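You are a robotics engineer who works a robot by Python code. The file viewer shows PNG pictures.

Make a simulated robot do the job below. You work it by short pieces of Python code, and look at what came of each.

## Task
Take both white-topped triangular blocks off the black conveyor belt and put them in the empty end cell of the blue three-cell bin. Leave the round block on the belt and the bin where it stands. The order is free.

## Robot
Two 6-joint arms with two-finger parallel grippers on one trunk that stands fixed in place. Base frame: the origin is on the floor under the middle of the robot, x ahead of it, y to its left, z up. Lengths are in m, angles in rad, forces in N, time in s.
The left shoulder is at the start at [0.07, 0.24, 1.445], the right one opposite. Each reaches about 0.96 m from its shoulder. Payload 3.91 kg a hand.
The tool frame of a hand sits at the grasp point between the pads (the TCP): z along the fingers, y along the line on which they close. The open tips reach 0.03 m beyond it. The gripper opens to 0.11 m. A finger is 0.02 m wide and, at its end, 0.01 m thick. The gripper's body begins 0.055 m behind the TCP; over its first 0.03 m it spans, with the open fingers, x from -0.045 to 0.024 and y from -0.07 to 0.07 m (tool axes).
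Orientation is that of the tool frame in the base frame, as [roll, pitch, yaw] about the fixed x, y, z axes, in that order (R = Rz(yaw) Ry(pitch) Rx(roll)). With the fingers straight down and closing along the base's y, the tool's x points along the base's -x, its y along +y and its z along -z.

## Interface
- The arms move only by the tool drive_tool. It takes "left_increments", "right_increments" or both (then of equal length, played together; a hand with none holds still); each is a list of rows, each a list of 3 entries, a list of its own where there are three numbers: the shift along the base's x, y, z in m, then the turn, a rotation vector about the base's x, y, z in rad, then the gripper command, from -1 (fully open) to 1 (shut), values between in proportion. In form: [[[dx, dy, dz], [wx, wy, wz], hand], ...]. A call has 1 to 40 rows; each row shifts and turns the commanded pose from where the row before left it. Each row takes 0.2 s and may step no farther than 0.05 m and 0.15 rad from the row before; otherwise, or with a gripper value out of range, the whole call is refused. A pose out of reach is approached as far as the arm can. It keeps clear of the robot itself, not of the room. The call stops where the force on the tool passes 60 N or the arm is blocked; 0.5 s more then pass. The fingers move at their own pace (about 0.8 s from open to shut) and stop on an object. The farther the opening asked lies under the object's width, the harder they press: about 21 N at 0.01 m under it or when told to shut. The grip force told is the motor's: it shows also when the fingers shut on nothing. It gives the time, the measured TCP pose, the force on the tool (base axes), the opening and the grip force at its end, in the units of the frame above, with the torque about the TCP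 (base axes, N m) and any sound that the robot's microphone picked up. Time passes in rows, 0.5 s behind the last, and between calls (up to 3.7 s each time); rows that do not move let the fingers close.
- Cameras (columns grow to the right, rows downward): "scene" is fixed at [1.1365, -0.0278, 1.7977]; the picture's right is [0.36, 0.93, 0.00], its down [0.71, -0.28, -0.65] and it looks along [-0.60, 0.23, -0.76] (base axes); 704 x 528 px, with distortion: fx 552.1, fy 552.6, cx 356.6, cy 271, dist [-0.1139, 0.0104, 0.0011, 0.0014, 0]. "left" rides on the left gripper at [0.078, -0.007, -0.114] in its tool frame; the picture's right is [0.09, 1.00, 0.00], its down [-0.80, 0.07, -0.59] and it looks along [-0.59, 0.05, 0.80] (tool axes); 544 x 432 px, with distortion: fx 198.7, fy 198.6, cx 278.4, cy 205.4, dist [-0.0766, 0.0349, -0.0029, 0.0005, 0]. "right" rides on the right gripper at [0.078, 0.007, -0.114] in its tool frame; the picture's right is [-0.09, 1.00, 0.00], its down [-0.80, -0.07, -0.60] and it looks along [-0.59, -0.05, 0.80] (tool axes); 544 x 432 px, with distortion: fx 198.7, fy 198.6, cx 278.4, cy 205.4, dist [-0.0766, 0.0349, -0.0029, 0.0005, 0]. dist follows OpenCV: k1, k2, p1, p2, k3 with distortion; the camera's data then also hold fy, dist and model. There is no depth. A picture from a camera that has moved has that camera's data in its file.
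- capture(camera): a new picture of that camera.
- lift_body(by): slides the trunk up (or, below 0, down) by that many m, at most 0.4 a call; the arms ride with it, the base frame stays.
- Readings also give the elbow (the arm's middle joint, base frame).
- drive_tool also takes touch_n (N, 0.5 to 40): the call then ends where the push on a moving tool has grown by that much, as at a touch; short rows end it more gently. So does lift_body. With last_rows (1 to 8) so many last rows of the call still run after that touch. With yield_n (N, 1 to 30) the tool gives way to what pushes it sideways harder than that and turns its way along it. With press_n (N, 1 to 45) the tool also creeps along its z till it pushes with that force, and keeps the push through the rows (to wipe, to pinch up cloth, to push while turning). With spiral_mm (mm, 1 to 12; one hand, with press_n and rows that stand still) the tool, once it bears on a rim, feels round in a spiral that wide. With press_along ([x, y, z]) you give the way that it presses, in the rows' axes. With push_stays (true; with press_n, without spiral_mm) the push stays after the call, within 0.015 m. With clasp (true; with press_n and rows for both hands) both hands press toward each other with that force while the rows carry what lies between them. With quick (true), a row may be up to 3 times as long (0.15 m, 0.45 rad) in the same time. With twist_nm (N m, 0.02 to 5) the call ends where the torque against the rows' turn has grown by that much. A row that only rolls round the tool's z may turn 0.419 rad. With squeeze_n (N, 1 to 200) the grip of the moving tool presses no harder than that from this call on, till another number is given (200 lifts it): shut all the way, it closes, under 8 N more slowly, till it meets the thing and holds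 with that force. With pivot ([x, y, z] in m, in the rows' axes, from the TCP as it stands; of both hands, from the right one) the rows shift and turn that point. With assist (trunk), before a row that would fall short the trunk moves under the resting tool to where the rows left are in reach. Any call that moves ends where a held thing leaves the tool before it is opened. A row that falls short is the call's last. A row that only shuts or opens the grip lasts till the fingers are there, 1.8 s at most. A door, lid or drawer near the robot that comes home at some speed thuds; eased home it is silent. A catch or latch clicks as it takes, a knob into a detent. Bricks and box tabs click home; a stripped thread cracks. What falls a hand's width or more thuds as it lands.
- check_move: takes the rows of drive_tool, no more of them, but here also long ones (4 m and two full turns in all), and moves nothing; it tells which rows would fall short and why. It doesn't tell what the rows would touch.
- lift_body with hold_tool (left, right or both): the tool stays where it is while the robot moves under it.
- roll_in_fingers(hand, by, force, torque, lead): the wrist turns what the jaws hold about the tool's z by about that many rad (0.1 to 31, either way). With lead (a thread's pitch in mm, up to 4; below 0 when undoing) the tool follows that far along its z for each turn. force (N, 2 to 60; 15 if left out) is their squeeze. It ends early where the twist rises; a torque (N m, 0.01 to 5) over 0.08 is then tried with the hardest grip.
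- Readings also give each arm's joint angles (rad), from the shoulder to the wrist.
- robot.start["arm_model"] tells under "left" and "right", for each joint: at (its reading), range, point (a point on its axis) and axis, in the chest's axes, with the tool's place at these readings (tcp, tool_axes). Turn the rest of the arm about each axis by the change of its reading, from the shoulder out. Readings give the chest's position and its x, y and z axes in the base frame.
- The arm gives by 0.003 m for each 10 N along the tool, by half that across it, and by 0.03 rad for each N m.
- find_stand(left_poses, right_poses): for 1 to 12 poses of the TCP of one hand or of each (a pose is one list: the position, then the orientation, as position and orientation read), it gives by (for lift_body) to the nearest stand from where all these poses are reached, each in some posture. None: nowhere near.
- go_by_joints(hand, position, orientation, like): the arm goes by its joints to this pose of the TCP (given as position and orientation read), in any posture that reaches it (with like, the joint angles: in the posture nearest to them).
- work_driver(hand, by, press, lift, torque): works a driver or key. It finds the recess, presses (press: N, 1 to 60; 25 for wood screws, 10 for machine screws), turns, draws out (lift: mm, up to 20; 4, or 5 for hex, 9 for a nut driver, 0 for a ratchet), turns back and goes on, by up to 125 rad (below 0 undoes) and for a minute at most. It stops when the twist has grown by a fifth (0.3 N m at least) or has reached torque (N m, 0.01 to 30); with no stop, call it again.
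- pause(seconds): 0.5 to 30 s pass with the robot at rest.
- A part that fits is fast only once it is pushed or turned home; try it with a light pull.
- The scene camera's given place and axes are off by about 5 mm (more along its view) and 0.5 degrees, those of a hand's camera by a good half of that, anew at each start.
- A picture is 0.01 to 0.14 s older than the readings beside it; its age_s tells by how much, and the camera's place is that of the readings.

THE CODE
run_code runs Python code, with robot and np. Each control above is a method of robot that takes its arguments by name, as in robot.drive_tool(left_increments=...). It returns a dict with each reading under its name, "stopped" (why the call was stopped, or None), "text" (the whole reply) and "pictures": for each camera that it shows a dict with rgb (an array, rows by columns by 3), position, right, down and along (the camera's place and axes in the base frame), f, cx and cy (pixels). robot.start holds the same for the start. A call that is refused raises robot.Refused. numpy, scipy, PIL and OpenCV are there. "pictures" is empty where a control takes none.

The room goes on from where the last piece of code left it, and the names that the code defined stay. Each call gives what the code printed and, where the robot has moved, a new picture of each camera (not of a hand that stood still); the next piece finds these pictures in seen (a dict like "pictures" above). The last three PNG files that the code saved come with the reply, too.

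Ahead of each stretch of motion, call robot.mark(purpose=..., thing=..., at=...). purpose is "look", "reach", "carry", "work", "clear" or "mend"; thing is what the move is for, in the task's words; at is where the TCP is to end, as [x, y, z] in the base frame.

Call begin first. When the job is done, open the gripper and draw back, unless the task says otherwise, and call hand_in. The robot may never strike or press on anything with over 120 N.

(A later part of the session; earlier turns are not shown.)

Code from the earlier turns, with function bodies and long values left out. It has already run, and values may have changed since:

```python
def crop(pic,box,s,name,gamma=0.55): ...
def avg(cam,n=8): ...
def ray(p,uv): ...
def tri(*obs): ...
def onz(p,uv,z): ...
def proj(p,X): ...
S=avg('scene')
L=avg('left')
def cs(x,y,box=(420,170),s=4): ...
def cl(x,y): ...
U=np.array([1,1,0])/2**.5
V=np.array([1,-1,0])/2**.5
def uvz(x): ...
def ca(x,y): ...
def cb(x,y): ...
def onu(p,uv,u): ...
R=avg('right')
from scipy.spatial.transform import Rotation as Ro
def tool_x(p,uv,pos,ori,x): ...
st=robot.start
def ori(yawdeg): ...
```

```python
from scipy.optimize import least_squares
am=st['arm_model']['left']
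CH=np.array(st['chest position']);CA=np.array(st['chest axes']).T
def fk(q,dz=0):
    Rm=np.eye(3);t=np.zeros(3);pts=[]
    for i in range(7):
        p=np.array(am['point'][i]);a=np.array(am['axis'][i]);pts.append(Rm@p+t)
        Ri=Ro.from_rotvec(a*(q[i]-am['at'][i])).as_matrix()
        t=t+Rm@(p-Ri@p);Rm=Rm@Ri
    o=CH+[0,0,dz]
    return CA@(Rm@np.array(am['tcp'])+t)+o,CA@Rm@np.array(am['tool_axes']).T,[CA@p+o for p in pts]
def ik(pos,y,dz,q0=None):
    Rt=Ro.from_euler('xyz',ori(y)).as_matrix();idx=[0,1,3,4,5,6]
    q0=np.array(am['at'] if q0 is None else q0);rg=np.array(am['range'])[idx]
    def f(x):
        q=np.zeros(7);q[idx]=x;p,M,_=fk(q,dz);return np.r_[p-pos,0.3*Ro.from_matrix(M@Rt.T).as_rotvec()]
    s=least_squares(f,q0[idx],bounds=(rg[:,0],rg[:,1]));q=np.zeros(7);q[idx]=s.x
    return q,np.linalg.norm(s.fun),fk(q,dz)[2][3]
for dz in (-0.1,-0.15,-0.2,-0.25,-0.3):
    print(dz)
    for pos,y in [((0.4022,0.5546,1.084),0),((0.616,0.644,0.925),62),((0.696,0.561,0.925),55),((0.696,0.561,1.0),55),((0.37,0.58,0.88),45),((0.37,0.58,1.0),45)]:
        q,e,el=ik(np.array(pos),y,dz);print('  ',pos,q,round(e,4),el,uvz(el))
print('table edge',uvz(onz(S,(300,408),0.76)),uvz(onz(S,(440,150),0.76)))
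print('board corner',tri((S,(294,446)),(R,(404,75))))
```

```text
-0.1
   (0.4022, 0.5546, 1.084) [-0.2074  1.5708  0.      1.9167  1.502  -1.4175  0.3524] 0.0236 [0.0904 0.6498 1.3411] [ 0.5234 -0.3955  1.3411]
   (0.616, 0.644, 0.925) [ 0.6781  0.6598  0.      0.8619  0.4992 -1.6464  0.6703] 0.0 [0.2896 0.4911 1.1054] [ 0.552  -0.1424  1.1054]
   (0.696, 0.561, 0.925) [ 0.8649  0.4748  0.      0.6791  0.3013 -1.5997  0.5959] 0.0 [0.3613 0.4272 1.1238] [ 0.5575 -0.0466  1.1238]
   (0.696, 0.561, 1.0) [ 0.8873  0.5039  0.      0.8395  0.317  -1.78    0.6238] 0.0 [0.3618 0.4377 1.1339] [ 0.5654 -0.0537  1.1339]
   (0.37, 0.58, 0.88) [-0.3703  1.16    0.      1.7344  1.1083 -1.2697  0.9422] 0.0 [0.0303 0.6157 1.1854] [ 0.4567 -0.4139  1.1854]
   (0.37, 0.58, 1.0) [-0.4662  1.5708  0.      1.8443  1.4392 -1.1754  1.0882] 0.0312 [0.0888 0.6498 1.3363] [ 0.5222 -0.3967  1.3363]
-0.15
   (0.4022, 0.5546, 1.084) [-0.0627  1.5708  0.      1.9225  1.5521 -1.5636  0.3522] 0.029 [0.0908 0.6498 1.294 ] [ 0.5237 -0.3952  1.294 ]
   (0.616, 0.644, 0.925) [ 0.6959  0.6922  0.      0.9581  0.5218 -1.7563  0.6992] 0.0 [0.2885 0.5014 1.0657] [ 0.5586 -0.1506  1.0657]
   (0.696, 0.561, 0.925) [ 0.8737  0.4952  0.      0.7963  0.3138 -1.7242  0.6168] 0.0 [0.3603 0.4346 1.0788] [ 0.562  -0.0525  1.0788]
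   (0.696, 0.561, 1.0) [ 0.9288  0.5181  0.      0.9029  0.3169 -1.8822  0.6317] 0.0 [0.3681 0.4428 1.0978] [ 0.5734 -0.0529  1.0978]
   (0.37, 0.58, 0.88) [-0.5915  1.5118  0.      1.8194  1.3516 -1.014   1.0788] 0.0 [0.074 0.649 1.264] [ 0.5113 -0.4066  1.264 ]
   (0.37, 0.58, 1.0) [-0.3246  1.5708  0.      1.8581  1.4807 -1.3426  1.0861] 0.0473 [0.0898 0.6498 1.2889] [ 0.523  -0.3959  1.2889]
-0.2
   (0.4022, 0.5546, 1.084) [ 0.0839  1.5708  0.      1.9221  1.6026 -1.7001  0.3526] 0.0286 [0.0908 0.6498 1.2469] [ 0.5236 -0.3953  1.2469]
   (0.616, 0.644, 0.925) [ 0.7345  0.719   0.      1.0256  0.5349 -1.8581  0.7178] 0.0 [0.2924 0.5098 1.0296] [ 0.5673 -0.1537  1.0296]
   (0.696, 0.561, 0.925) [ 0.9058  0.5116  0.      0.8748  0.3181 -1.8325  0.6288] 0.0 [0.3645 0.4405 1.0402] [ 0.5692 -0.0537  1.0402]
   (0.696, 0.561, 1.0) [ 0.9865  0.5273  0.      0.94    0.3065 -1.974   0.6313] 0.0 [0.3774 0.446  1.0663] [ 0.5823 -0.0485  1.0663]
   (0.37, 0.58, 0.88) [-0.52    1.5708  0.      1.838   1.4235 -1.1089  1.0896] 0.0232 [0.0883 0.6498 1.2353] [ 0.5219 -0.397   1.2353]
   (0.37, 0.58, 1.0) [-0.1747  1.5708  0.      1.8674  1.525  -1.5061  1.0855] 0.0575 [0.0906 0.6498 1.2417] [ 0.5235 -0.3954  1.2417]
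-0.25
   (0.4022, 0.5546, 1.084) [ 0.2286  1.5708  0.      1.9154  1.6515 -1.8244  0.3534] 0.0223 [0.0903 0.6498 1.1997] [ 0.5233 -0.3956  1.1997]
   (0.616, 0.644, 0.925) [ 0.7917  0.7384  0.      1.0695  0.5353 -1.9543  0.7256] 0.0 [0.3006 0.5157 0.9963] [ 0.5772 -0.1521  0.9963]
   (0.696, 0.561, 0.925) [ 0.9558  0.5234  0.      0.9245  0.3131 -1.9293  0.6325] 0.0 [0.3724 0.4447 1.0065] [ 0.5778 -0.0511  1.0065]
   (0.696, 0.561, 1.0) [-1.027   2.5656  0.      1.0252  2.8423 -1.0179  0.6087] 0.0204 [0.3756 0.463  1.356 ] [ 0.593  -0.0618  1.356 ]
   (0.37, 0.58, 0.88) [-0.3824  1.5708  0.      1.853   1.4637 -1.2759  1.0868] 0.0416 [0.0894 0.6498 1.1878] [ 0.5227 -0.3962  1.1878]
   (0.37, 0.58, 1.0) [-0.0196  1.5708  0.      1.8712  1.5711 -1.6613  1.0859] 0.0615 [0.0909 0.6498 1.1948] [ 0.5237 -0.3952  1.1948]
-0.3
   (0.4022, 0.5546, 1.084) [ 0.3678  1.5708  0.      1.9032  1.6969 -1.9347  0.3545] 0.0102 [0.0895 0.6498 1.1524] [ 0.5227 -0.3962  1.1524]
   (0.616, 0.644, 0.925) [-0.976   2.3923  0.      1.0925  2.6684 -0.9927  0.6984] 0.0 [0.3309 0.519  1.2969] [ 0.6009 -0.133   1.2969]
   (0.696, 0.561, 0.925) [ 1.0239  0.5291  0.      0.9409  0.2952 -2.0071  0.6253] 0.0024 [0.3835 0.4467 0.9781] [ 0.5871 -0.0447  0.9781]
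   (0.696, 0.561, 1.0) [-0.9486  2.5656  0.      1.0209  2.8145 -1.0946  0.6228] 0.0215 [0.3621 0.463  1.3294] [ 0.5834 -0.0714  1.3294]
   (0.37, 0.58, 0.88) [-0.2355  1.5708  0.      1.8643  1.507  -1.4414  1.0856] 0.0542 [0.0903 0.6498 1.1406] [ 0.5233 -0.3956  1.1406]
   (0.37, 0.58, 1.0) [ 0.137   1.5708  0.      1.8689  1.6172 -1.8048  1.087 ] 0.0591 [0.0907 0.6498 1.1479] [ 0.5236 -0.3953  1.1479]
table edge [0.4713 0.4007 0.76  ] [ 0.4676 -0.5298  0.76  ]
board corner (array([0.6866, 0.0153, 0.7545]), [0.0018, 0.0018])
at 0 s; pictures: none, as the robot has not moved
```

```python
for dz in (0,-0.02,-0.04,-0.06):
    print(dz)
    for pos,y in [((0.4022,0.5546,1.084+dz),0),((0.616,0.644,0.925),62),((0.696,0.561,0.925),55),((0.696,0.561,1.0),55),((0.37,0.58,0.88),45),((0.36,0.57,0.96),45),((0.385,0.595,0.96),45),((0.44,0.60,0.98),45)]:
        q,e,el=ik(np.array(pos),y,dz);print('  ',pos,q,round(e,4),el)
def rows(p0,y0,p1,y1,g,n):
    return [[list((np.array(p1)-p0)/n),[0,0,float(np.radians(y1-y0)/n)],g] for i in range(n)]
p0=np.array(st['left_position'])
r=rows(p0,0,[0.696,0.561,1.0],55,0,8)+rows(np.array([0.696,0.561,1.0]),0,[0.696,0.561,0.925],0,0,3)
print(robot.check_move(left_increments=r)['text'])
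```

```text
0
   (0.4022, 0.5546, 1.084) [-0.3315  1.401   0.      1.8804  1.3074 -1.3063  0.3162] 0.0 [0.0672 0.6439 1.3732]
   (0.616, 0.644, 0.925) [ 0.7389  0.5844  0.      0.5177  0.4296 -1.3668  0.5704] 0.0 [0.3159 0.466  1.2058]
   (0.696, 0.561, 0.925) [ 1.0307  0.4269  0.      0.1043  0.2317 -1.1771  0.4992] 0.0047 [0.4012 0.4095 1.2703]
   (0.696, 0.561, 1.0) [ 0.8729  0.4634  0.      0.5987  0.2916 -1.5276  0.5812] 0.0 [0.3647 0.423  1.2248]
   (0.37, 0.58, 0.88) [-0.2349  0.8563  0.      1.514   0.8675 -1.2988  0.7407] 0.0 [0.0277 0.5495 1.1793]
   (0.36, 0.57, 0.96) [-0.3818  1.1047  0.      1.7384  1.0521 -1.2683  0.942 ] 0.0 [0.0208 0.606  1.2668]
   (0.385, 0.595, 0.96) [-0.2653  1.0529  0.      1.6295  1.04   -1.3348  0.8377] 0.0 [0.0369 0.596  1.2441]
   (0.44, 0.6, 0.98) [-0.036   0.9427  0.      1.5285  0.9444 -1.5099  0.751 ] 0.0 [0.0821 0.5715 1.2037]
-0.02
   (0.4022, 0.5546, 1.064) [-0.3315  1.401   0.      1.8804  1.3074 -1.3063  0.3162] 0.0 [0.0672 0.6439 1.3532]
   (0.616, 0.644, 0.925) [ 0.7101  0.6003  0.      0.6148  0.4471 -1.4352  0.5975] 0.0 [0.3065 0.4714 1.1816]
   (0.696, 0.561, 0.925) [ 0.9684  0.4353  0.      0.2759  0.2508 -1.2974  0.5248] 0.0 [0.3885 0.4127 1.2309]
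   (0.696, 0.561, 1.0) [ 0.8656  0.4726  0.      0.6645  0.2995 -1.5859  0.5932] 0.0 [0.3618 0.4264 1.2037]
   (0.37, 0.58, 0.88) [-0.2579  0.9053  0.      1.5638  0.9069 -1.3085  0.7795] 0.0 [0.0256 0.5623 1.1753]
   (0.36, 0.57, 0.96) [-0.4219  1.1891  0.      1.777   1.1136 -1.2331  0.9881] 0.0 [0.0266 0.6202 1.2777]
   (0.385, 0.595, 0.96) [-0.293   1.1185  0.      1.668   1.0943 -1.3213  0.8755] 0.0 [0.0382 0.6085 1.2479]
   (0.44, 0.6, 0.98) [-0.0433  0.9853  0.      1.5646  0.9856 -1.5239  0.7801] 0.0 [0.081  0.5815 1.198 ]
-0.04
   (0.4022, 0.5546, 1.044) [-0.3315  1.401   0.      1.8804  1.3074 -1.3063  0.3162] 0.0 [0.0672 0.6439 1.3332]
   (0.616, 0.644, 0.925) [ 0.6925  0.6158  0.      0.6925  0.4622 -1.4947  0.6198] 0.0 [0.2999 0.4766 1.1603]
   (0.696, 0.561, 0.925) [ 0.9101  0.4462  0.      0.4383  0.2719 -1.4037  0.5523] 0.0 [0.3751 0.4167 1.1939]
   (0.696, 0.561, 1.0) [ 0.8645  0.4813  0.      0.7194  0.3059 -1.6393  0.6032] 0.0 [0.3603 0.4295 1.1845]
   (0.37, 0.58, 0.88) [-0.2816  0.9589  0.      1.6106  0.95   -1.3121  0.819 ] 0.0 [0.0246 0.5754 1.1734]
   (0.36, 0.57, 0.96) [-0.4799  1.2969  0.      1.8131  1.1882 -1.1694  1.039 ] 0.0 [0.0374 0.6345 1.2976]
   (0.385, 0.595, 0.96) [-0.3271  1.1938  0.      1.7039  1.1556 -1.295   0.9138] 0.0 [0.0413 0.621  1.2559]
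   (0.44, 0.6, 0.98) [-0.0498  1.0298  0.      1.5979  1.0289 -1.5348  0.8085] 0.0 [0.0803 0.5912 1.1933]
-0.06
   (0.4022, 0.5546, 1.024) [-0.3315  1.401   0.      1.8804  1.3074 -1.3063  0.3162] 0.0 [0.0672 0.6439 1.3132]
   (0.616, 0.644, 0.925) [ 0.6823  0.6309  0.      0.7576  0.4757 -1.5487  0.6389] 0.0 [0.2951 0.4816 1.1408]
   (0.696, 0.561, 0.925) [ 0.8839  0.4562  0.      0.5392  0.2844 -1.479   0.5704] 0.0 [0.3681 0.4204 1.1672]
   (0.696, 0.561, 1.0) [ 0.8683  0.4894  0.      0.7659  0.3109 -1.6889  0.6115] 0.0 [0.3599 0.4325 1.1665]
   (0.37, 0.58, 0.88) [-0.307   1.0179  0.      1.6546  0.9972 -1.3084  0.8591] 0.0 [0.0248 0.5887 1.1739]
   (0.36, 0.57, 0.96) [-0.6153  1.4949  0.      1.8467  1.3106 -1.0021  1.1135] 0.0 [0.0693 0.6486 1.3483]
   (0.385, 0.595, 0.96) [-0.3741  1.2858  0.      1.737   1.2283 -1.2481  0.9535] 0.0 [0.0474 0.6332 1.2706]
   (0.44, 0.6, 0.98) [-0.0557  1.0763  0.      1.6284  1.0743 -1.5424  0.8359] 0.0 [0.08   0.6007 1.1898]
left hand would fall short: row 11 (row 11: joint 3 at its end (1 is at the shoulder); short by 0.004 m and 0.0 rad; the last pose is in reach with the trunk moved by -0.05 m; with assist the robot looks for a place from which the rows are in reach)
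at 0 s; pictures: scene
```

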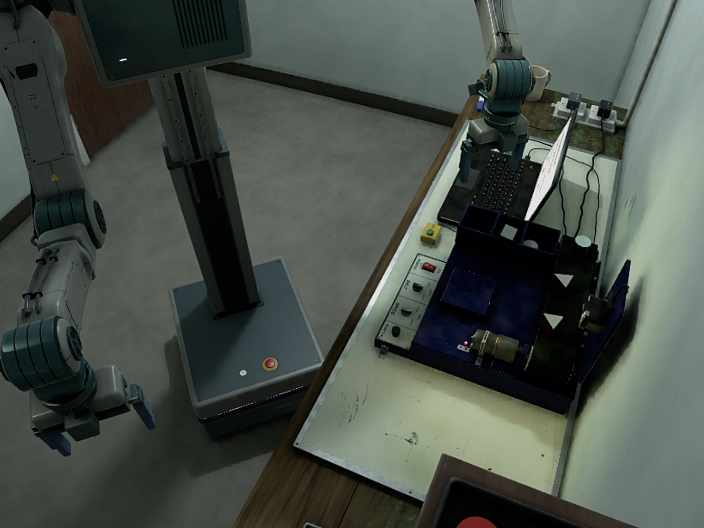

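```python
from scipy.optimize import minimize
def shapes(x,y,th,s=0.042,t=0.015,op=0.0025):
    h=s*3**.5/2;c,sn=np.cos(th),np.sin(th);M=np.array([[c,-sn],[sn,c]])
    T=np.array([[h/2,0],[-h/2,s/2],[-h/2,-s/2]])
    F=np.array([[h/2,-.01],[h/2+op+t,-.01],[h/2+op+t,.01],[h/2,.01]])
    return [A@M.T+[x,y] for A in (T,F,-F)]
def sep(A,B):
    best=-1
    for Pp,Q in ((A,B),(B,A)):
        e=np.roll(Pp,-1,0)-Pp;n=np.stack([e[:,1],-e[:,0]],1);n/=np.linalg.norm(n,axis=1)[:,None]
        best=max(best,((Q@n.T).min(0)-(Pp@n.T).max(0)).max())
    return best
H=np.array([0.0345,0.037])
def cons(z,t):
    a=shapes(z[0]/100,z[1]/100,z[2],t=t);b=shapes(z[3]/100,z[4]/100,z[5],t=t);b2=shapes(z[3]/100,z[4]/100,z[5],t=0.01)
    X=np.vstack(a+b)
    return np.r_[(H-X).ravel(),(H+X).ravel(),[sep(a[0],q) for q in b2]]*100
rng=np.random.default_rng(0)
for t in (0.015,0.01):
    out=[]
    for i in range(120):
        z=np.r_[rng.uniform(-1.5,1.5,2),rng.uniform(0,6.28),rng.uniform(-1.5,1.5,2),rng.uniform(0,6.28),-1]
        s=minimize(lambda z:-z[6],z,constraints={'type':'ineq','fun':lambda z:cons(z,t)-z[6]},method='SLSQP',options={'maxiter':60})
        z=s.x;out.append((round(cons(z,t).min()*10,2),np.round(z[:2]*10,1),round(np.degrees(z[2])%360),np.round(z[3:5]*10,1),round(np.degrees(z[5])%360)))
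    out.sort(key=lambda a:-a[0]);last=None
    print(t);k=0
    for o in out:
        if o[0]!=last and k<12: print(o);k+=1
        last=o[0]
```

```text
0.015
(np.float64(0.97), array([13.2, -0. ]), 88, array([-13.2,  -0. ]), 268)
(np.float64(0.36), array([-11.2,   0. ]), 277, array([15.5, -0. ]), 83)
(np.float64(0.07), array([-17.2,   0. ]), 259, array([12.6, -0. ]), 70)
(np.float64(-0.02), array([-13.7,   0. ]), 108, array([13.7, -0. ]), 288)
(np.float64(-0.79), array([-0.1,  9.6]), 326, array([-0. , -9.8]), 33)
(np.float64(-0.87), array([13.4,  1.7]), 267, array([  0., -10.]), 327)
(np.float64(-1.12), array([-0., -8.]), 328, array([14.1,  1.8]), 268)
(np.float64(-1.18), array([ 8.6, -2. ]), 118, array([-8.2,  2.6]), 58)
(np.float64(-1.19), array([-0. , -2.4]), 180, array([ 0. , 17.2]), 360)
(np.float64(-1.21), array([-8.2,  0.7]), 58, array([ 8.6, -2. ]), 118)
(np.float64(-1.28), array([  0. , -17.1]), 1, array([ 0.2, 10.8]), 328)
(np.float64(-1.44), array([  0.5, -10.7]), 213, array([-19. ,   1.5]), 258)
0.01
(np.float64(3.89), array([-14.1,  -1. ]), 103, array([14.1,  1. ]), 283)
(np.float64(2.97), array([ -0. , -14.9]), 354, array([-0. , 14.9]), 174)
(np.float64(2.58), array([9.8, 2.2]), 291, array([  0. , -16.7]), 351)
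(np.float64(2.57), array([ 0.7, 12.4]), 183, array([ -0. , -16.8]), 350)
(np.float64(2.36), array([13.4,  3. ]), 277, array([ -0. , -13.4]), 337)
(np.float64(2.26), array([ 0. , 14.5]), 159, array([ -0.1, -18.2]), 347)
(np.float64(2.23), array([  0. , -15.5]), 341, array([-0. , 15.5]), 161)
(np.float64(2.03), array([10.6,  3.8]), 267, array([-16. ,  -2.8]), 103)
(np.float64(1.76), array([ 0.5, -8.2]), 197, array([-16.2,   3.1]), 257)
(np.float64(1.55), array([  2.3, -11.8]), 180, array([-16.5,   3.3]), 257)
(np.float64(1.39), array([-9.1, -4. ]), 120, array([ 1. , 19.1]), 167)
(np.float64(1.3), array([-2.5, 11.6]), 360, array([ 9.2, -4.1]), 60)
at 0 s; pictures: none, as the robot has not moved
```

```python
def G(w): return float(1-2*w/0.11)
robot.mark(purpose='reach',thing='first white-topped triangular block',at=[0.616,0.648,0.985])
r=robot.lift_body(by=-0.04);print(r['text'])
p0=np.array(r['left_position'])
def path(pts,yaws,g,n,ease=True):
    # smooth Bezier through control points
    from math import comb
    pts=np.array(pts,float);m=len(pts)-1
    s=np.linspace(0,1,n+1)
    if ease: s=0.5*s+0.5*(3*s**2-2*s**3)
    B=np.array([[comb(m,k)*t**k*(1-t)**(m-k) for k in range(m+1)] for t in s])
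    X=B@pts;Y=B@np.radians(np.array(yaws,float))
    return [[[float(v) for v in X[i+1]-X[i]],[0,0,float(Y[i+1]-Y[i])],g] for i in range(n)]
rw=path([p0,[0.55,0.62,1.04],[0.616,0.648,0.985]],[0,1,2],G(0.065),9)
print(robot.check_move(left_increments=rw)['text'])
r=robot.drive_tool(left_increments=rw);print(r['text'])
r1=r;L1=avg('left');S1=avg('scene')
crop(L1,(130,60,400,260),4,'a.png',0.55)
```

```text
clock: 1.2
left_position: [0.4004, 0.554, 1.0437]
left_orientation: [-3.139, -0.004, 3.141]
left_wrist_force: [-0.9, -0.3, 0.9]
left_moment: [-0.02, 0.03, 0.02]
left_width: 0.11
left_grasp_force: 0.0
left_joint angles: [-0.377, 1.454, 0.0, 1.894, 1.339, -1.251, 0.339]
left_elbow: [0.0728, 0.6474, 1.3519]
right_position: [0.7232, -0.2386, 1.0637]
right_orientation: [-3.139, -0.002, -3.141]
right_wrist_force: [0.0, 0.6, -0.8]
right_moment: [0.0, -0.01, -0.04]
right_width: 0.1099
right_grasp_force: 0.0
right_joint angles: [0.81, 0.0, 0.0, 1.152, 0.0, -1.96, 0.0]
right_elbow: [0.3801, -0.2409, 1.136]
trunk travel left (down, up): [-0.9, 0.04]
chest position: [0.003, 0.0024, 1.4048]
chest axes: [[1.0, 0.0, -0.0023], [0.0, 1.0, -0.0013], [0.0023, 0.0013, 1.0]]
every row is in reach
clock: 4.4
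left_position: [0.6144, 0.6489, 0.9862]
left_orientation: [-3.139, -0.002, -3.105]
left_wrist_force: [-0.6, 0.4, 0.2]
left_moment: [0.01, -0.02, 0.02]
left_width: 0.0648
left_grasp_force: 0.1
left_joint angles: [0.663, 0.672, 0.0, 0.888, 0.515, -1.66, -0.368]
left_elbow: [0.2836, 0.4949, 1.1655]
right_position: [0.7235, -0.2402, 1.0619]
right_orientation: [-3.139, -0.002, -3.141]
right_wrist_force: [-0.2, 0.7, 0.2]
right_moment: [0.0, -0.01, -0.01]
right_width: 0.1099
right_grasp_force: 0.0
right_joint angles: [0.806, 0.0, 0.0, 1.157, 0.0, -1.962, 0.0]
right_elbow: [0.3801, -0.2401, 1.1359]
left joints allow a turn about the tool's z of: [2.618, -3.316]
trunk travel left (down, up): [-0.9, 0.04]
chest position: [0.0057, 0.0021, 1.405]
chest axes: [[1.0, 0.0, -0.0035], [0.0, 1.0, -0.0014], [0.0035, 0.0014, 1.0]]
at 4 s; pictures: scene, right, left, a.png
```

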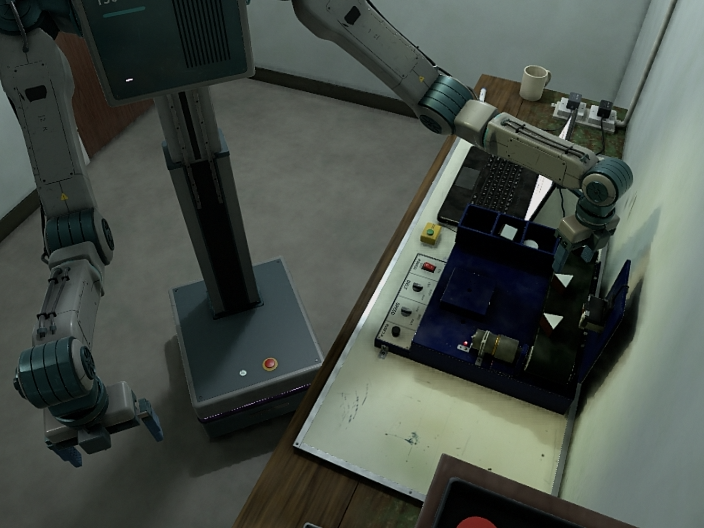

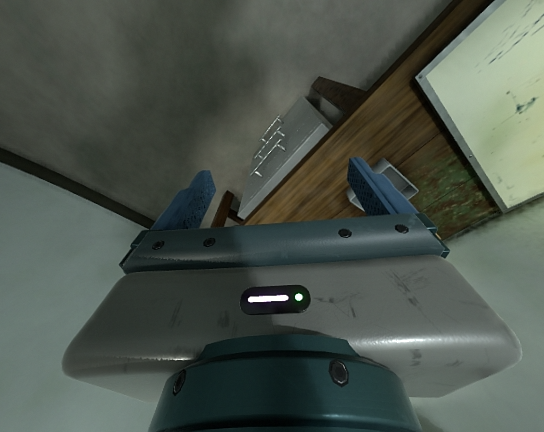

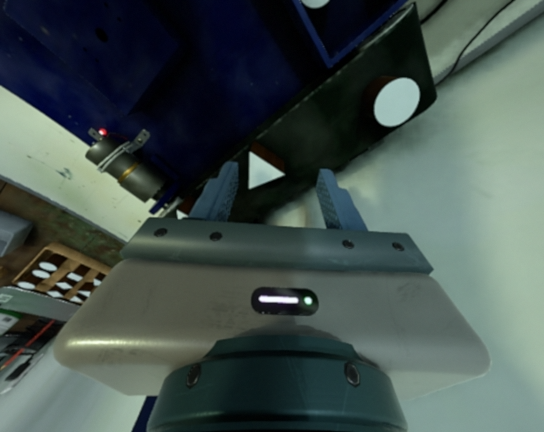

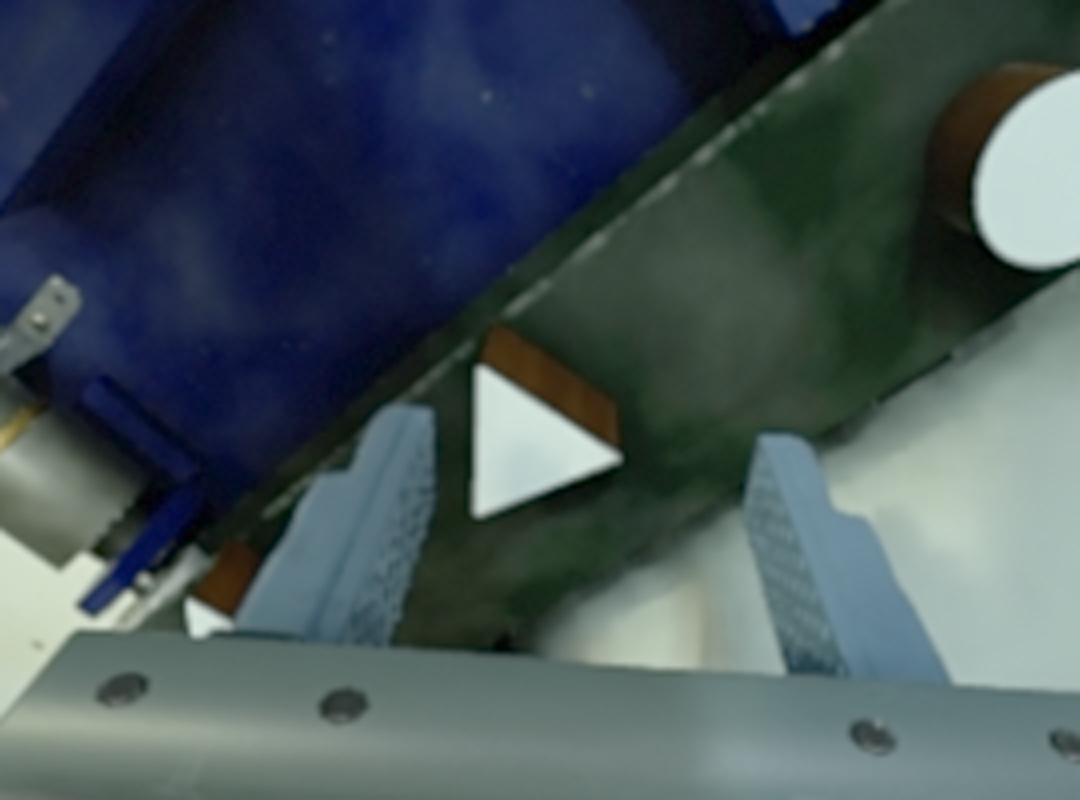

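```python
from scipy.ndimage import map_coordinates
def lin(p): return (np.array(p['rgb'],float)/255)
def edge(img,a,b,w=3,lo=0.22,hi=0.78,sign=0):
    a=np.array(a,float);b=np.array(b,float);d=b-a;n=np.array([d[1],-d[0]])/np.linalg.norm(d);ts=np.arange(-w,w+.01,0.1);pts=[]
    for s in np.linspace(lo,hi,15):
        c=a+s*d;X=c+ts[:,None]*n;v=map_coordinates(img,[X[:,1],X[:,0]],order=3);g=np.gradient(v)
        g=np.abs(g) if sign==0 else np.maximum(sign*g,0)
        g=np.maximum(g-0.5*g.max(),0);pts.append(c+n*(g@ts)/g.sum())
    pts=np.array(pts);m=pts.mean(0);dd=np.linalg.svd(pts-m)[2][0];return np.cross([*m,1],[*(m+dd),1])
def poly(p,Vx,**k):
    img=lin(p).mean(2);n=len(Vx);ls=[edge(img,Vx[i],Vx[(i+1)%n],**k) for i in range(n)]
    o=[np.cross(ls[i-1],ls[i]) for i in range(n)];return np.array([x[:2]/x[2] for x in o])
c1=lambda x,y:cs(x,y,(130,60),4)
T1L=poly(L1,[c1(476,362),c1(626,457),c1(473,521)])
T1S=poly(S,[ca(241,376),ca(377,385),ca(322,479)],w=2)
T2S=poly(S,[ca(163,651),ca(308,675),ca(232,770)],w=2)
X=[]
for a,b in zip(T1L,T1S):
    x,e=tri((L1,a),(S,b));X.append(x);print(x,e)
X=np.array(X);print(np.linalg.norm(X-np.roll(X,1,0),axis=1))
for q in [(433,408),(385,405),(760,434),(803,437),(347,472),(314,478),(832,512),(866,520),(948,678),(236,620)]:
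    print(q,tool_x(L1,c1(*q),r1['left_position'],r1['left_orientation'],0.01))
crop(L1,(60,0,260,200),5,'a.png',0.5)
crop(L1,(270,0,470,160),5,'b.png',0.5)
crop(S,(430,255,550,375),8,'c.png',0.5)
```

```text
[0.6036 0.6202 0.9296] [0.0005, 0.0005]
[0.6233 0.6559 0.929 ] [0.0004, 0.0004]
[0.6445 0.621  0.9293] [0.0004, 0.0004]
[0.0409 0.0408 0.0408]
(433, 408) [ 0.01   -0.0349  0.036 ]
(385, 405) [ 0.01   -0.0446  0.0357]
(760, 434) [0.01   0.0323 0.0363]
(803, 437) [0.01   0.0416 0.0367]
(347, 472) [ 0.01   -0.0452  0.0075]
(314, 478) [ 0.01   -0.0501  0.0046]
(832, 512) [0.01   0.0403 0.0066]
(866, 520) [0.01   0.046  0.0047]
(948, 678) [ 0.01    0.0462 -0.0358]
(236, 620) [ 0.01   -0.0497 -0.0336]
at 4 s; pictures: a.png, b.png, c.png
```

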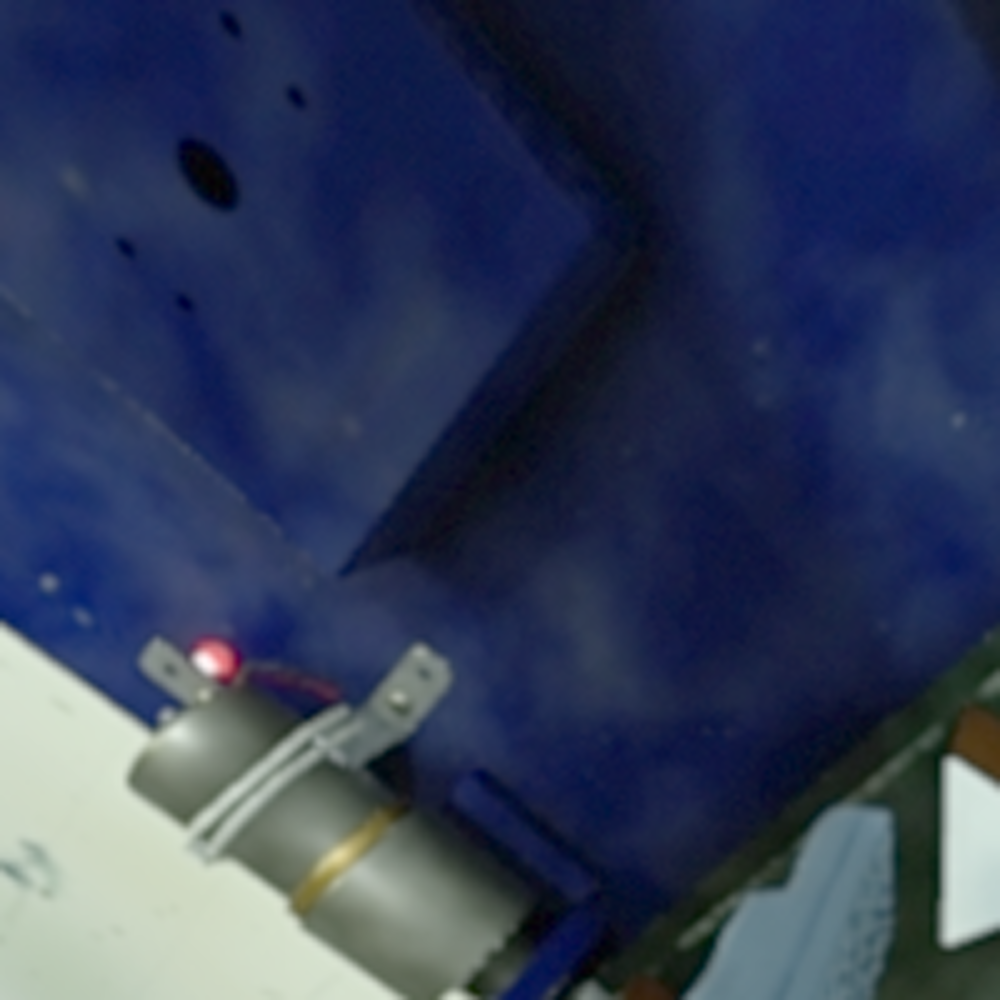

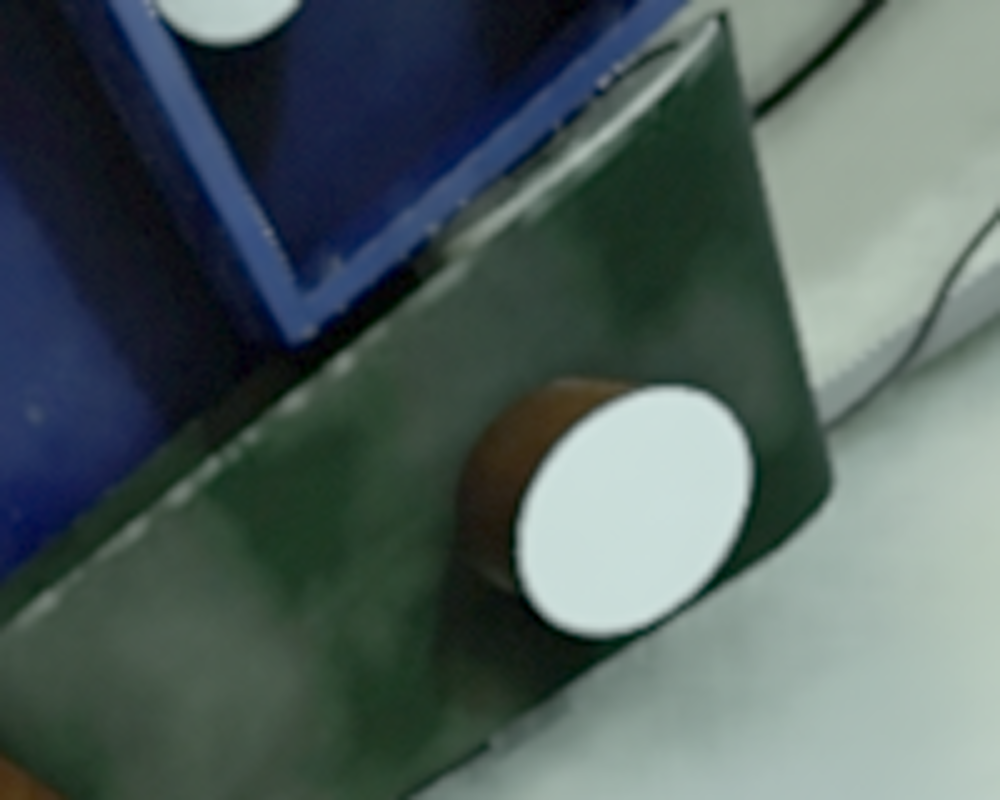

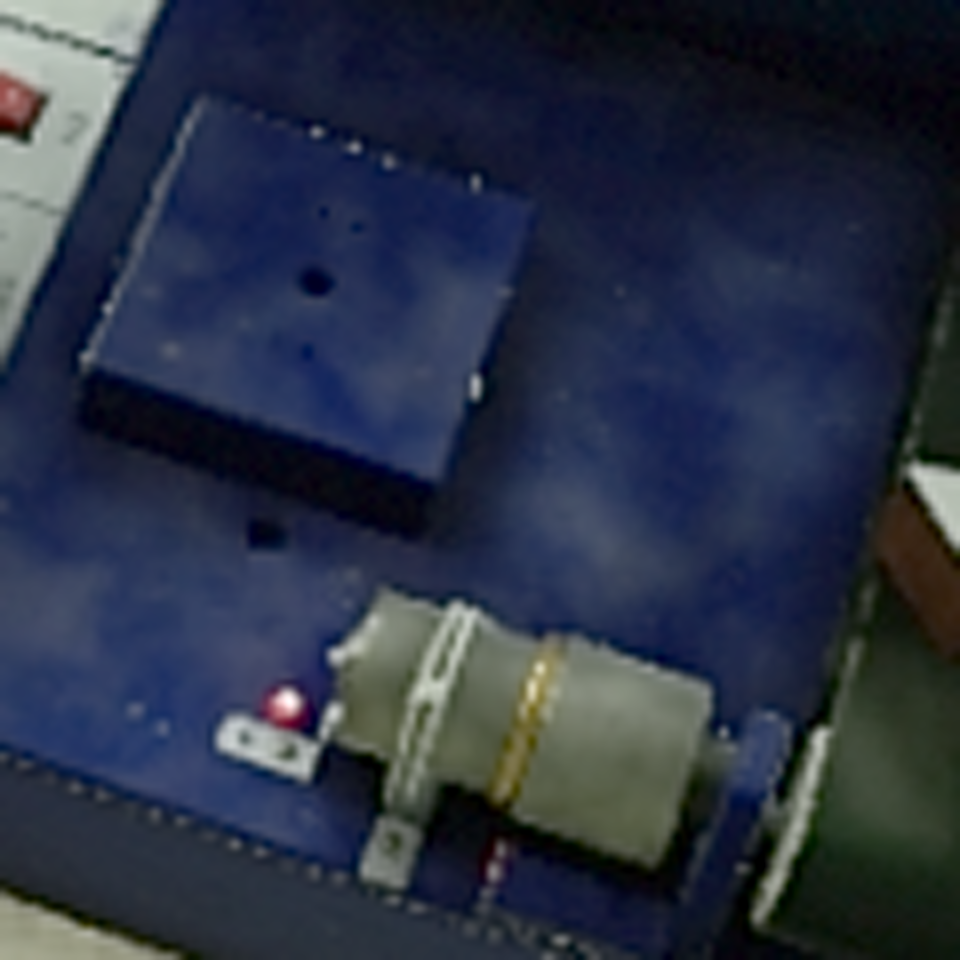

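```python
def TM(r): return np.array(r['left_position']),Ro.from_euler('xyz',r['left_orientation']).as_matrix()
def corr(p,e):
    # e: shift(3), rot(3) in camera axes
    M=np.stack([p['right'],p['down'],p['along']],1);M2=M@Ro.from_rotvec(e[3:]).as_matrix()
    q=dict(p);q['position']=p['position']+M@e[:3];q['right'],q['down'],q['along']=M2.T;return q
c1a=lambda x,y:cs(x,y,(60,0),5);c1b=lambda x,y:cs(x,y,(270,0),5);csc=lambda x,y:cs(x,y,(430,255),8)
views={'S':S,'L':L,'L1':L1};reads={'L':st,'L1':r1}
sqL=poly(L,[cl(562,607),cl(648,580),cl(688,664),cl(601,687)],w=2.5);sqS=poly(S,[cb(489,266),cb(586,313),cb(538,406),cb(438,356)],w=2)
obs={'hole':{'S':csc(315,282),'L':cl(200,786),'L1':c1a(208,175)},
'led':{'S':csc(287,706),'L':cl(101,934),'L1':c1a(216,661)},
'rimNR':{'S':cb(880,524),'L':cl(750,860),'L1':c1b(292,348)},
'rimFL':{'S':cb(187,103),'L':cl(585,139)},'rimNL':{'S':cb(104,287),'L':cl(350,370)},'rimFR':{'S':cb(927,327),'L':cl(945,731)},
'green':{'S':cs(41,247),'L':cl(323,15)},'red':{'S':cs(36,387),'L':cl(164,362)},
'sq':{'S':sqS.mean(0),'L':sqL.mean(0)},
'spot':{'S':csc(134,710),'L1':c1a(49,581)},'spot2':{'S':csc(172,348),'L1':c1a(73,180)},
'padc':{'S':csc(440,483),'L1':c1a(340,577)},
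't2a':{'S':T2S[0],'L1':c1(184,595)}}
for i in range(3): obs['t1%d'%i]={'S':T1S[i],'L1':T1L[i]}
toolobs=[('L1',[0.01,-0.0324,0.03],c1(434,407)),('L1',[0.01,0.0324,0.03],c1(759,433)),('L1',[-0.01,-0.0324,0.03],c1(437,478)),('L1',[-0.01,0.0324,0.03],c1(743,502)),
('L',[0.01,-0.055,0.03],cl(102,647)),('L',[0.01,0.055,0.03],cl(785,700)),('L',[-0.01,-0.055,0.03],cl(113,752)),('L',[-0.01,0.055,0.03],cl(752,800))]
def bundle(verbose=True):
    ks=list(obs);X0=np.array([tri(*[(views[v],q) for v,q in obs[k].items()])[0] for k in ks])
    def cv(z): return {v:corr(p,z[:6] if v[0]=='S' else z[6:12]) for v,p in views.items()}
    def f(z):
        W=cv(z);res=[z[:12]/np.r_[.004,.004,.007,[.007]*3,[.003]*3,[.005]*3]]
        for k,x in zip(ks,z[12:].reshape(-1,3)):
            for v,q in obs[k].items(): res.append((proj(W[v],x)[0]-q)/(0.4 if v[0]=='S' else 0.6))
        for v,t,q in toolobs:
            p,M=TM(reads[v]);res.append((proj(W[v],p+M@t)[0]-q)/1.2)
        return np.concatenate(res)
    s=least_squares(f,np.r_[np.zeros(12),X0.ravel()],x_scale=0.001)
    sd=np.sqrt(np.diag(np.linalg.inv(s.jac.T@s.jac)))
    if verbose:
        print(s.x[:12],'rms',np.sqrt((s.fun**2).mean()),s.fun[-2*len(toolobs):])
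        for k,x,d in zip(ks,s.x[12:].reshape(-1,3),sd[12:].reshape(-1,3)): print(k,x,uvz(x),d)
    return s.x[:6],s.x[6:12],dict(zip(ks,s.x[12:].reshape(-1,3)))
eS,eL,PT=bundle()
Lc=corr(L1,eL)
for z in (0.89,0.895,0.9): print(z,onz(Lc,c1(493,323),z),onz(Lc,c1(619,404),z))
```

```text
[ 0.0004  0.0012 -0.0001 -0.0046  0.0012 -0.0025  0.0014  0.0049 -0.0009
  0.0039 -0.0021 -0.0001] rms 0.9918384926297046 [ 0.5473 -1.2356  0.0657 -1.1409  0.4373  2.3068 -0.5779  2.1058 -0.2005
 -0.9417 -0.191  -0.4797  0.1451  0.0659 -0.0994  0.1788]
hole [0.5383 0.4676 0.8587] [0.7113 0.05   0.8587] [0.001  0.001  0.0015]
led [0.6431 0.4076 0.8322] [0.743  0.1665 0.8322] [0.0012 0.0013 0.0018]
rimNR [0.5374 0.6858 0.8828] [ 0.8649 -0.105   0.8828] [0.0008 0.0008 0.0021]
rimFL [0.3164 0.5836 0.8833] [ 0.6364 -0.189   0.8833] [0.0011 0.0011 0.0024]
rimNL [0.3772 0.5237 0.8825] [ 0.6371 -0.1036  0.8825] [0.0011 0.001  0.002 ]
rimFR [0.477  0.7444 0.8817] [ 0.8636 -0.1891  0.8817] [0.0012 0.0014 0.0023]
green [0.2884 0.5047 0.7847] [ 0.5608 -0.153   0.7847] [0.0015 0.0013 0.0027]
red [0.396  0.4477 0.7885] [ 0.5966 -0.0365  0.7885] [0.0015 0.0013 0.0023]
sq [0.4467 0.6166 0.8947] [ 0.7518 -0.1201  0.8947] [0.0011 0.0011 0.002 ]
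spot [0.6282 0.3707 0.8301] [0.7064 0.1821 0.8301] [0.0013 0.0015 0.0018]
spot2 [0.5425 0.4302 0.843 ] [0.6878 0.0794 0.843 ] [0.0011 0.0013 0.0016]
padc [0.6093 0.4669 0.857 ] [0.7609 0.1007 0.857 ] [0.0011 0.0011 0.0017]
t2a [0.6861 0.5402 0.9275] [0.8671 0.1032 0.9275] [0.0012 0.0009 0.0016]
t10 [0.6085 0.6206 0.9265] [ 0.869  -0.0086  0.9265] [0.0009 0.0006 0.0018]
t11 [0.6285 0.6571 0.9262] [ 0.9091 -0.0203  0.9262] [0.001  0.0007 0.0019]
t12 [0.65   0.6213 0.9272] [0.8989 0.0203 0.9272] [0.0011 0.0007 0.0018]
0.89 [0.611  0.6203 0.89  ] [0.63   0.6575 0.89  ]
0.895 [0.6093 0.6208 0.895 ] [0.6278 0.6571 0.895 ]
0.9 [0.6076 0.6213 0.9   ] [0.6257 0.6566 0.9   ]
at 4 s; pictures: none, as the robot has not moved
```

```python
obs.pop('spot2',None)
def bundle(verbose=True):
    ks=list(obs);X0=np.array([tri(*[(views[v],q) for v,q in obs[k].items()])[0] for k in ks])
    def cv(z): return {v:corr(p,z[:6] if v[0]=='S' else z[6:12]) for v,p in views.items()}
    def f(z):
        W=cv(z);res=[z[:15]/np.r_[.004,.004,.007,[.007]*3,[.0025]*3,[.004]*3,.0015,0.0004,.003]]
        for k,x in zip(ks,z[15:].reshape(-1,3)):
            for v,q in obs[k].items(): res.append((proj(W[v],x)[0]-q)/(0.4 if v[0]=='S' else 0.6))
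        for v,t,q in toolobs:
            p,M=TM(reads[v]);res.append((proj(W[v],p+M@(t+np.sign(t)*z[12:15]))[0]-q)/1.2)
        return np.concatenate(res)
    s=least_squares(f,np.r_[np.zeros(15),X0.ravel()],x_scale=0.001)
    sd=np.sqrt(np.diag(np.linalg.inv(s.jac.T@s.jac)))
    if verbose:
        print(s.x[:15],sd[:15],'rms',np.sqrt((s.fun**2).mean()),s.fun[-2*len(toolobs):])
        for k,x,d in zip(ks,s.x[15:].reshape(-1,3),sd[15:].reshape(-1,3)): print(k,x,uvz(x),d)
    return s.x[:6],s.x[6:12],dict(zip(ks,s.x[15:].reshape(-1,3)))
eS,eL,PT=bundle()
crop(L1,(185,140,375,240),6,'a.png',0.7)
crop(R,(330,145,430,225),10,'b.png',0.7)
```

```text
[ 0.0016  0.0006  0.002  -0.0039  0.0009 -0.0008  0.0009  0.0035  0.0005
  0.0011  0.0001  0.0009 -0.0011  0.0001  0.0018] [0.0034 0.0036 0.0039 0.0032 0.0027 0.0039 0.0006 0.0012 0.0018 0.0031
 0.0027 0.003  0.0004 0.0004 0.0021] rms 0.40352043521388564 [ 0.4801 -0.265   0.0166 -0.2314  0.3191  1.2998 -0.2237  1.0984 -0.2161
  0.0509 -0.3391  0.3971 -0.0913 -0.9329  0.309  -0.8337]
hole [0.5385 0.469  0.8581] [0.7124 0.0491 0.8581] [0.0011 0.001  0.0023]
led [0.6424 0.4092 0.8317] [0.7436 0.1649 0.8317] [0.0013 0.0012 0.0024]
rimNR [0.5375 0.6854 0.8836] [ 0.8647 -0.1046  0.8836] [0.0009 0.0008 0.0028]
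rimFL [0.3171 0.5836 0.8851] [ 0.6369 -0.1885  0.8851] [0.0012 0.001  0.003 ]
rimNL [0.3772 0.5243 0.8837] [ 0.6374 -0.104   0.8837] [0.0012 0.001  0.0027]
rimFR [0.4768 0.7441 0.8823] [ 0.8633 -0.189   0.8823] [0.0013 0.0014 0.0029]
green [0.2894 0.5054 0.7868] [ 0.562  -0.1527  0.7868] [0.0015 0.0012 0.0033]
red [0.396  0.4487 0.7898] [ 0.5972 -0.0373  0.7898] [0.0015 0.0012 0.0029]
sq [0.4464 0.6167 0.8954] [ 0.7517 -0.1204  0.8954] [0.0012 0.001  0.0026]
spot [0.6276 0.3725 0.8292] [0.7072 0.1804 0.8292] [0.0013 0.0014 0.0024]
padc [0.6087 0.4683 0.8567] [0.7616 0.0993 0.8567] [0.0012 0.0011 0.0024]
t2a [0.6849 0.5411 0.9271] [0.8669 0.1017 0.9271] [0.0013 0.0009 0.0023]
t10 [0.6078 0.6208 0.9268] [ 0.8688 -0.0092  0.9268] [0.0011 0.0006 0.0025]
t11 [0.6277 0.6571 0.9264] [ 0.9085 -0.0208  0.9264] [0.0011 0.0007 0.0026]
t12 [0.6491 0.6216 0.9273] [0.8985 0.0195 0.9273] [0.0012 0.0007 0.0024]
at 4 s; pictures: a.png, b.png
```

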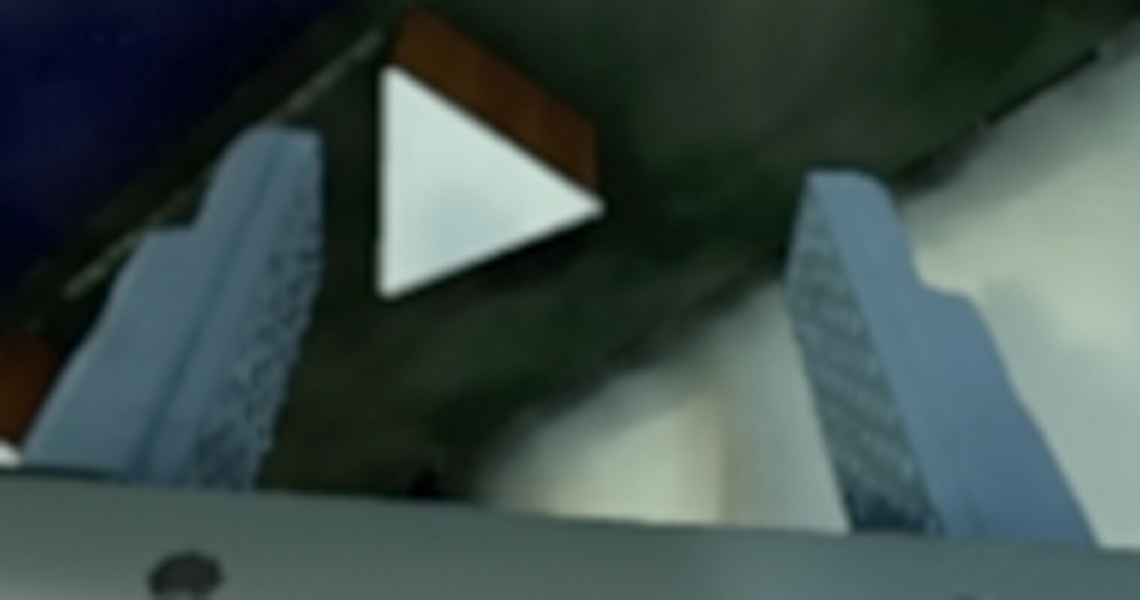

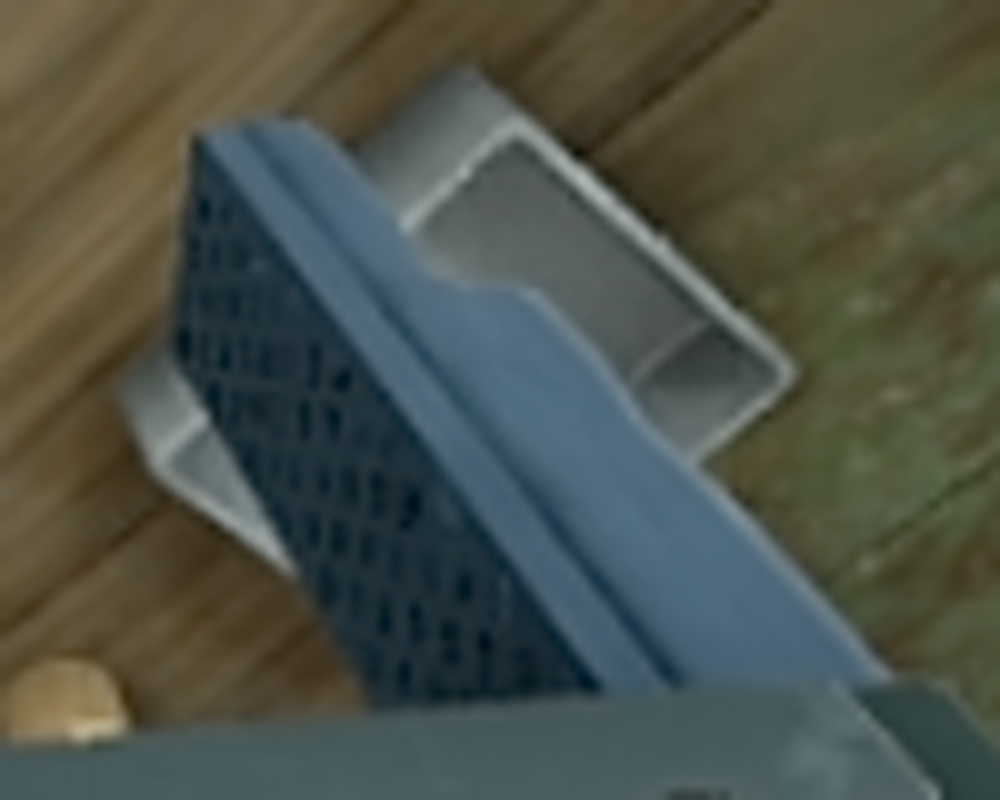

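```python
def yaw(r): return (np.degrees(r['left_orientation'][2])+360)%360-180
tgt=np.array([0.6281,0.6391,0.947])
robot.mark(purpose='reach',thing='first white-topped triangular block',at=tgt.tolist())
p0=np.array(r['left_position']);y0=yaw(r)
r=robot.drive_tool(left_increments=path([p0,[tgt[0],tgt[1],0.972],tgt],[y0,1.2,1.2],G(0.055),5));print(r['text'][:330])
r2=r;L2=avg('left');Lc=corr(L2,eL)
T=poly(L2,proj(Lc,[PT['t1%d'%i] for i in range(3)]),hi=0.6,lo=0.3);print(T,proj(Lc,[PT['t1%d'%i] for i in range(3)]))
crop(L2,(185,140,375,240),6,'a.png',0.7)
```

```text
clock: 6.0
left_position: [0.6283, 0.6359, 0.9463]
left_orientation: [3.139, -0.004, -3.124]
left_wrist_force: [-0.8, 0.0, 0.6]
left_moment: [0.02, 0.0, 0.01]
left_width: 0.0547
left_grasp_force: 0.1
left_joint angles: [0.703, 0.614, 0.0, 0.756, 0.452, -1.559, -0.414]
left_elbow: [0.2994, 0.4729, 1.1604]
right_position: [0.7235,
[[256.3937 153.861 ]
 [301.1851 182.7316]
 [255.4885 200.8783]] [[258.951  153.475 ]
 [304.0151 182.059 ]
 [257.3816 201.1105]]
at 6 s; pictures: scene, left, a.png
```

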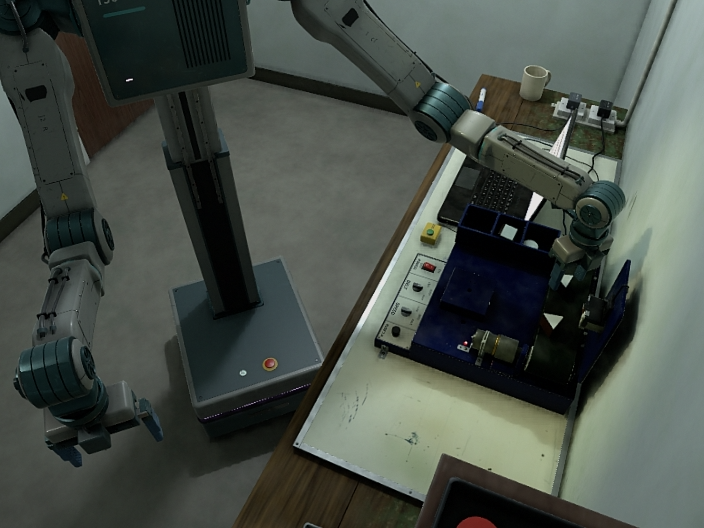

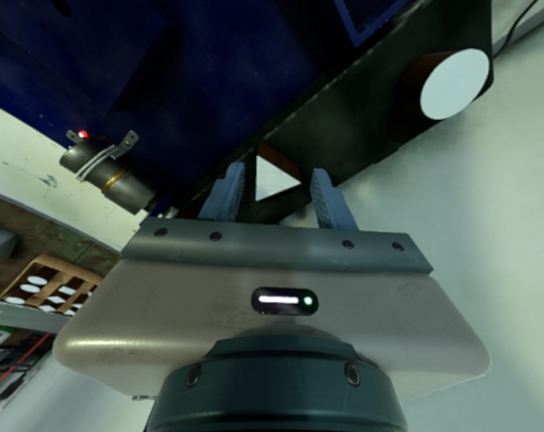

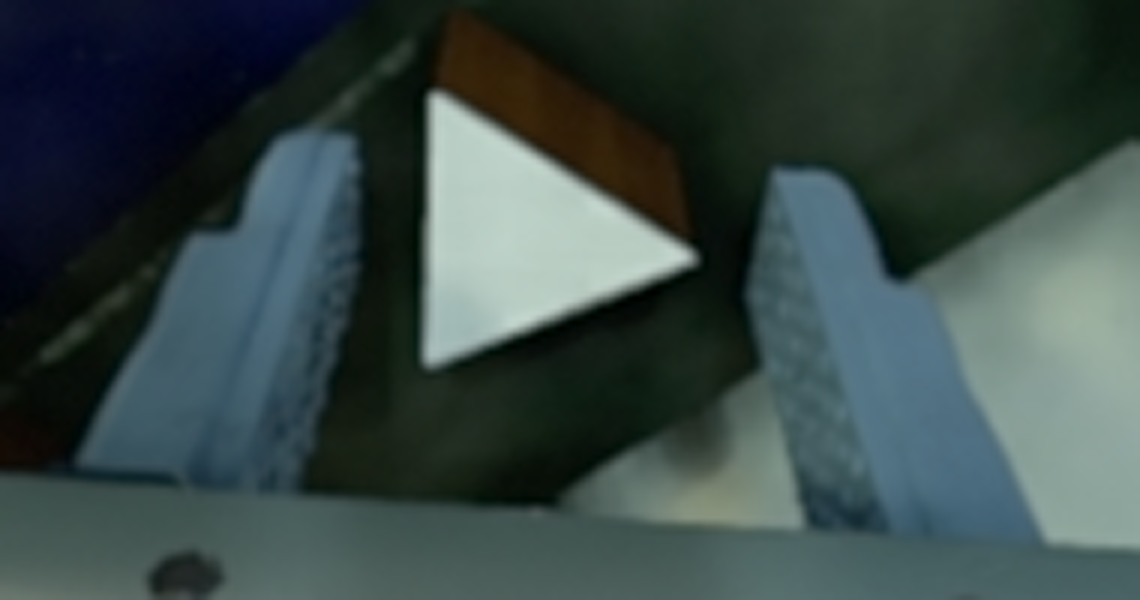

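```python
def intool(pic,rd,T,side=0.0412):
    pc=corr(pic,eL);p,M=TM(rd);rs=[ray(pc,t) for t in T]
    def at(z): 
        return np.array([M.T@(o-p)+(M.T@d)*(z-(M.T@(o-p))[2])/(M.T@d)[2] for o,d in rs])
    s=least_squares(lambda z:np.linalg.norm(at(z[0])-np.roll(at(z[0]),1,0),axis=1)-side,[0.02]);return at(s.x[0])
X=intool(L2,r2,T);print(X)
dy=float((X[1,1]+(X[0,1]+X[2,1])/2)/2);print(dy)
r=robot.drive_tool(left_increments=[[[0,dy,0],[0,0,0],1]]+[[[0,0,0],[0,0,0],1]]*2,squeeze_n=12);print(r['text'][:330])
r3=r;L3=avg('left');T=poly(L3,T);print(intool(L3,r3,T))
crop(L3,(185,130,375,240),6,'a.png',0.7)
```

```text
[[ 0.0201 -0.0166  0.02  ]
 [-0.0007  0.019   0.02  ]
 [-0.0213 -0.0164  0.02  ]]
0.0012614538763604556
clock: 7.6
left_position: [0.6265, 0.6392, 0.946]
left_orientation: [-3.139, 0.002, -3.124]
left_wrist_force: [0.3, 0.3, -0.1]
left_mean force: [0.19, -0.02, 0.09]
left_moment: [0.0, 0.05, 0.0]
left_width: 0.0338
left_grasp_force: 9.9
left_joint angles: [0.705, 0.62, 0.0, 0.745, 0.463, -1.552, -0.422]
left_elbow: [0.3021, 0.4765
[[ 0.0192 -0.0168  0.019 ]
 [-0.0012  0.0186  0.019 ]
 [-0.022  -0.0172  0.019 ]]
at 8 s; pictures: scene, left, a.png
```

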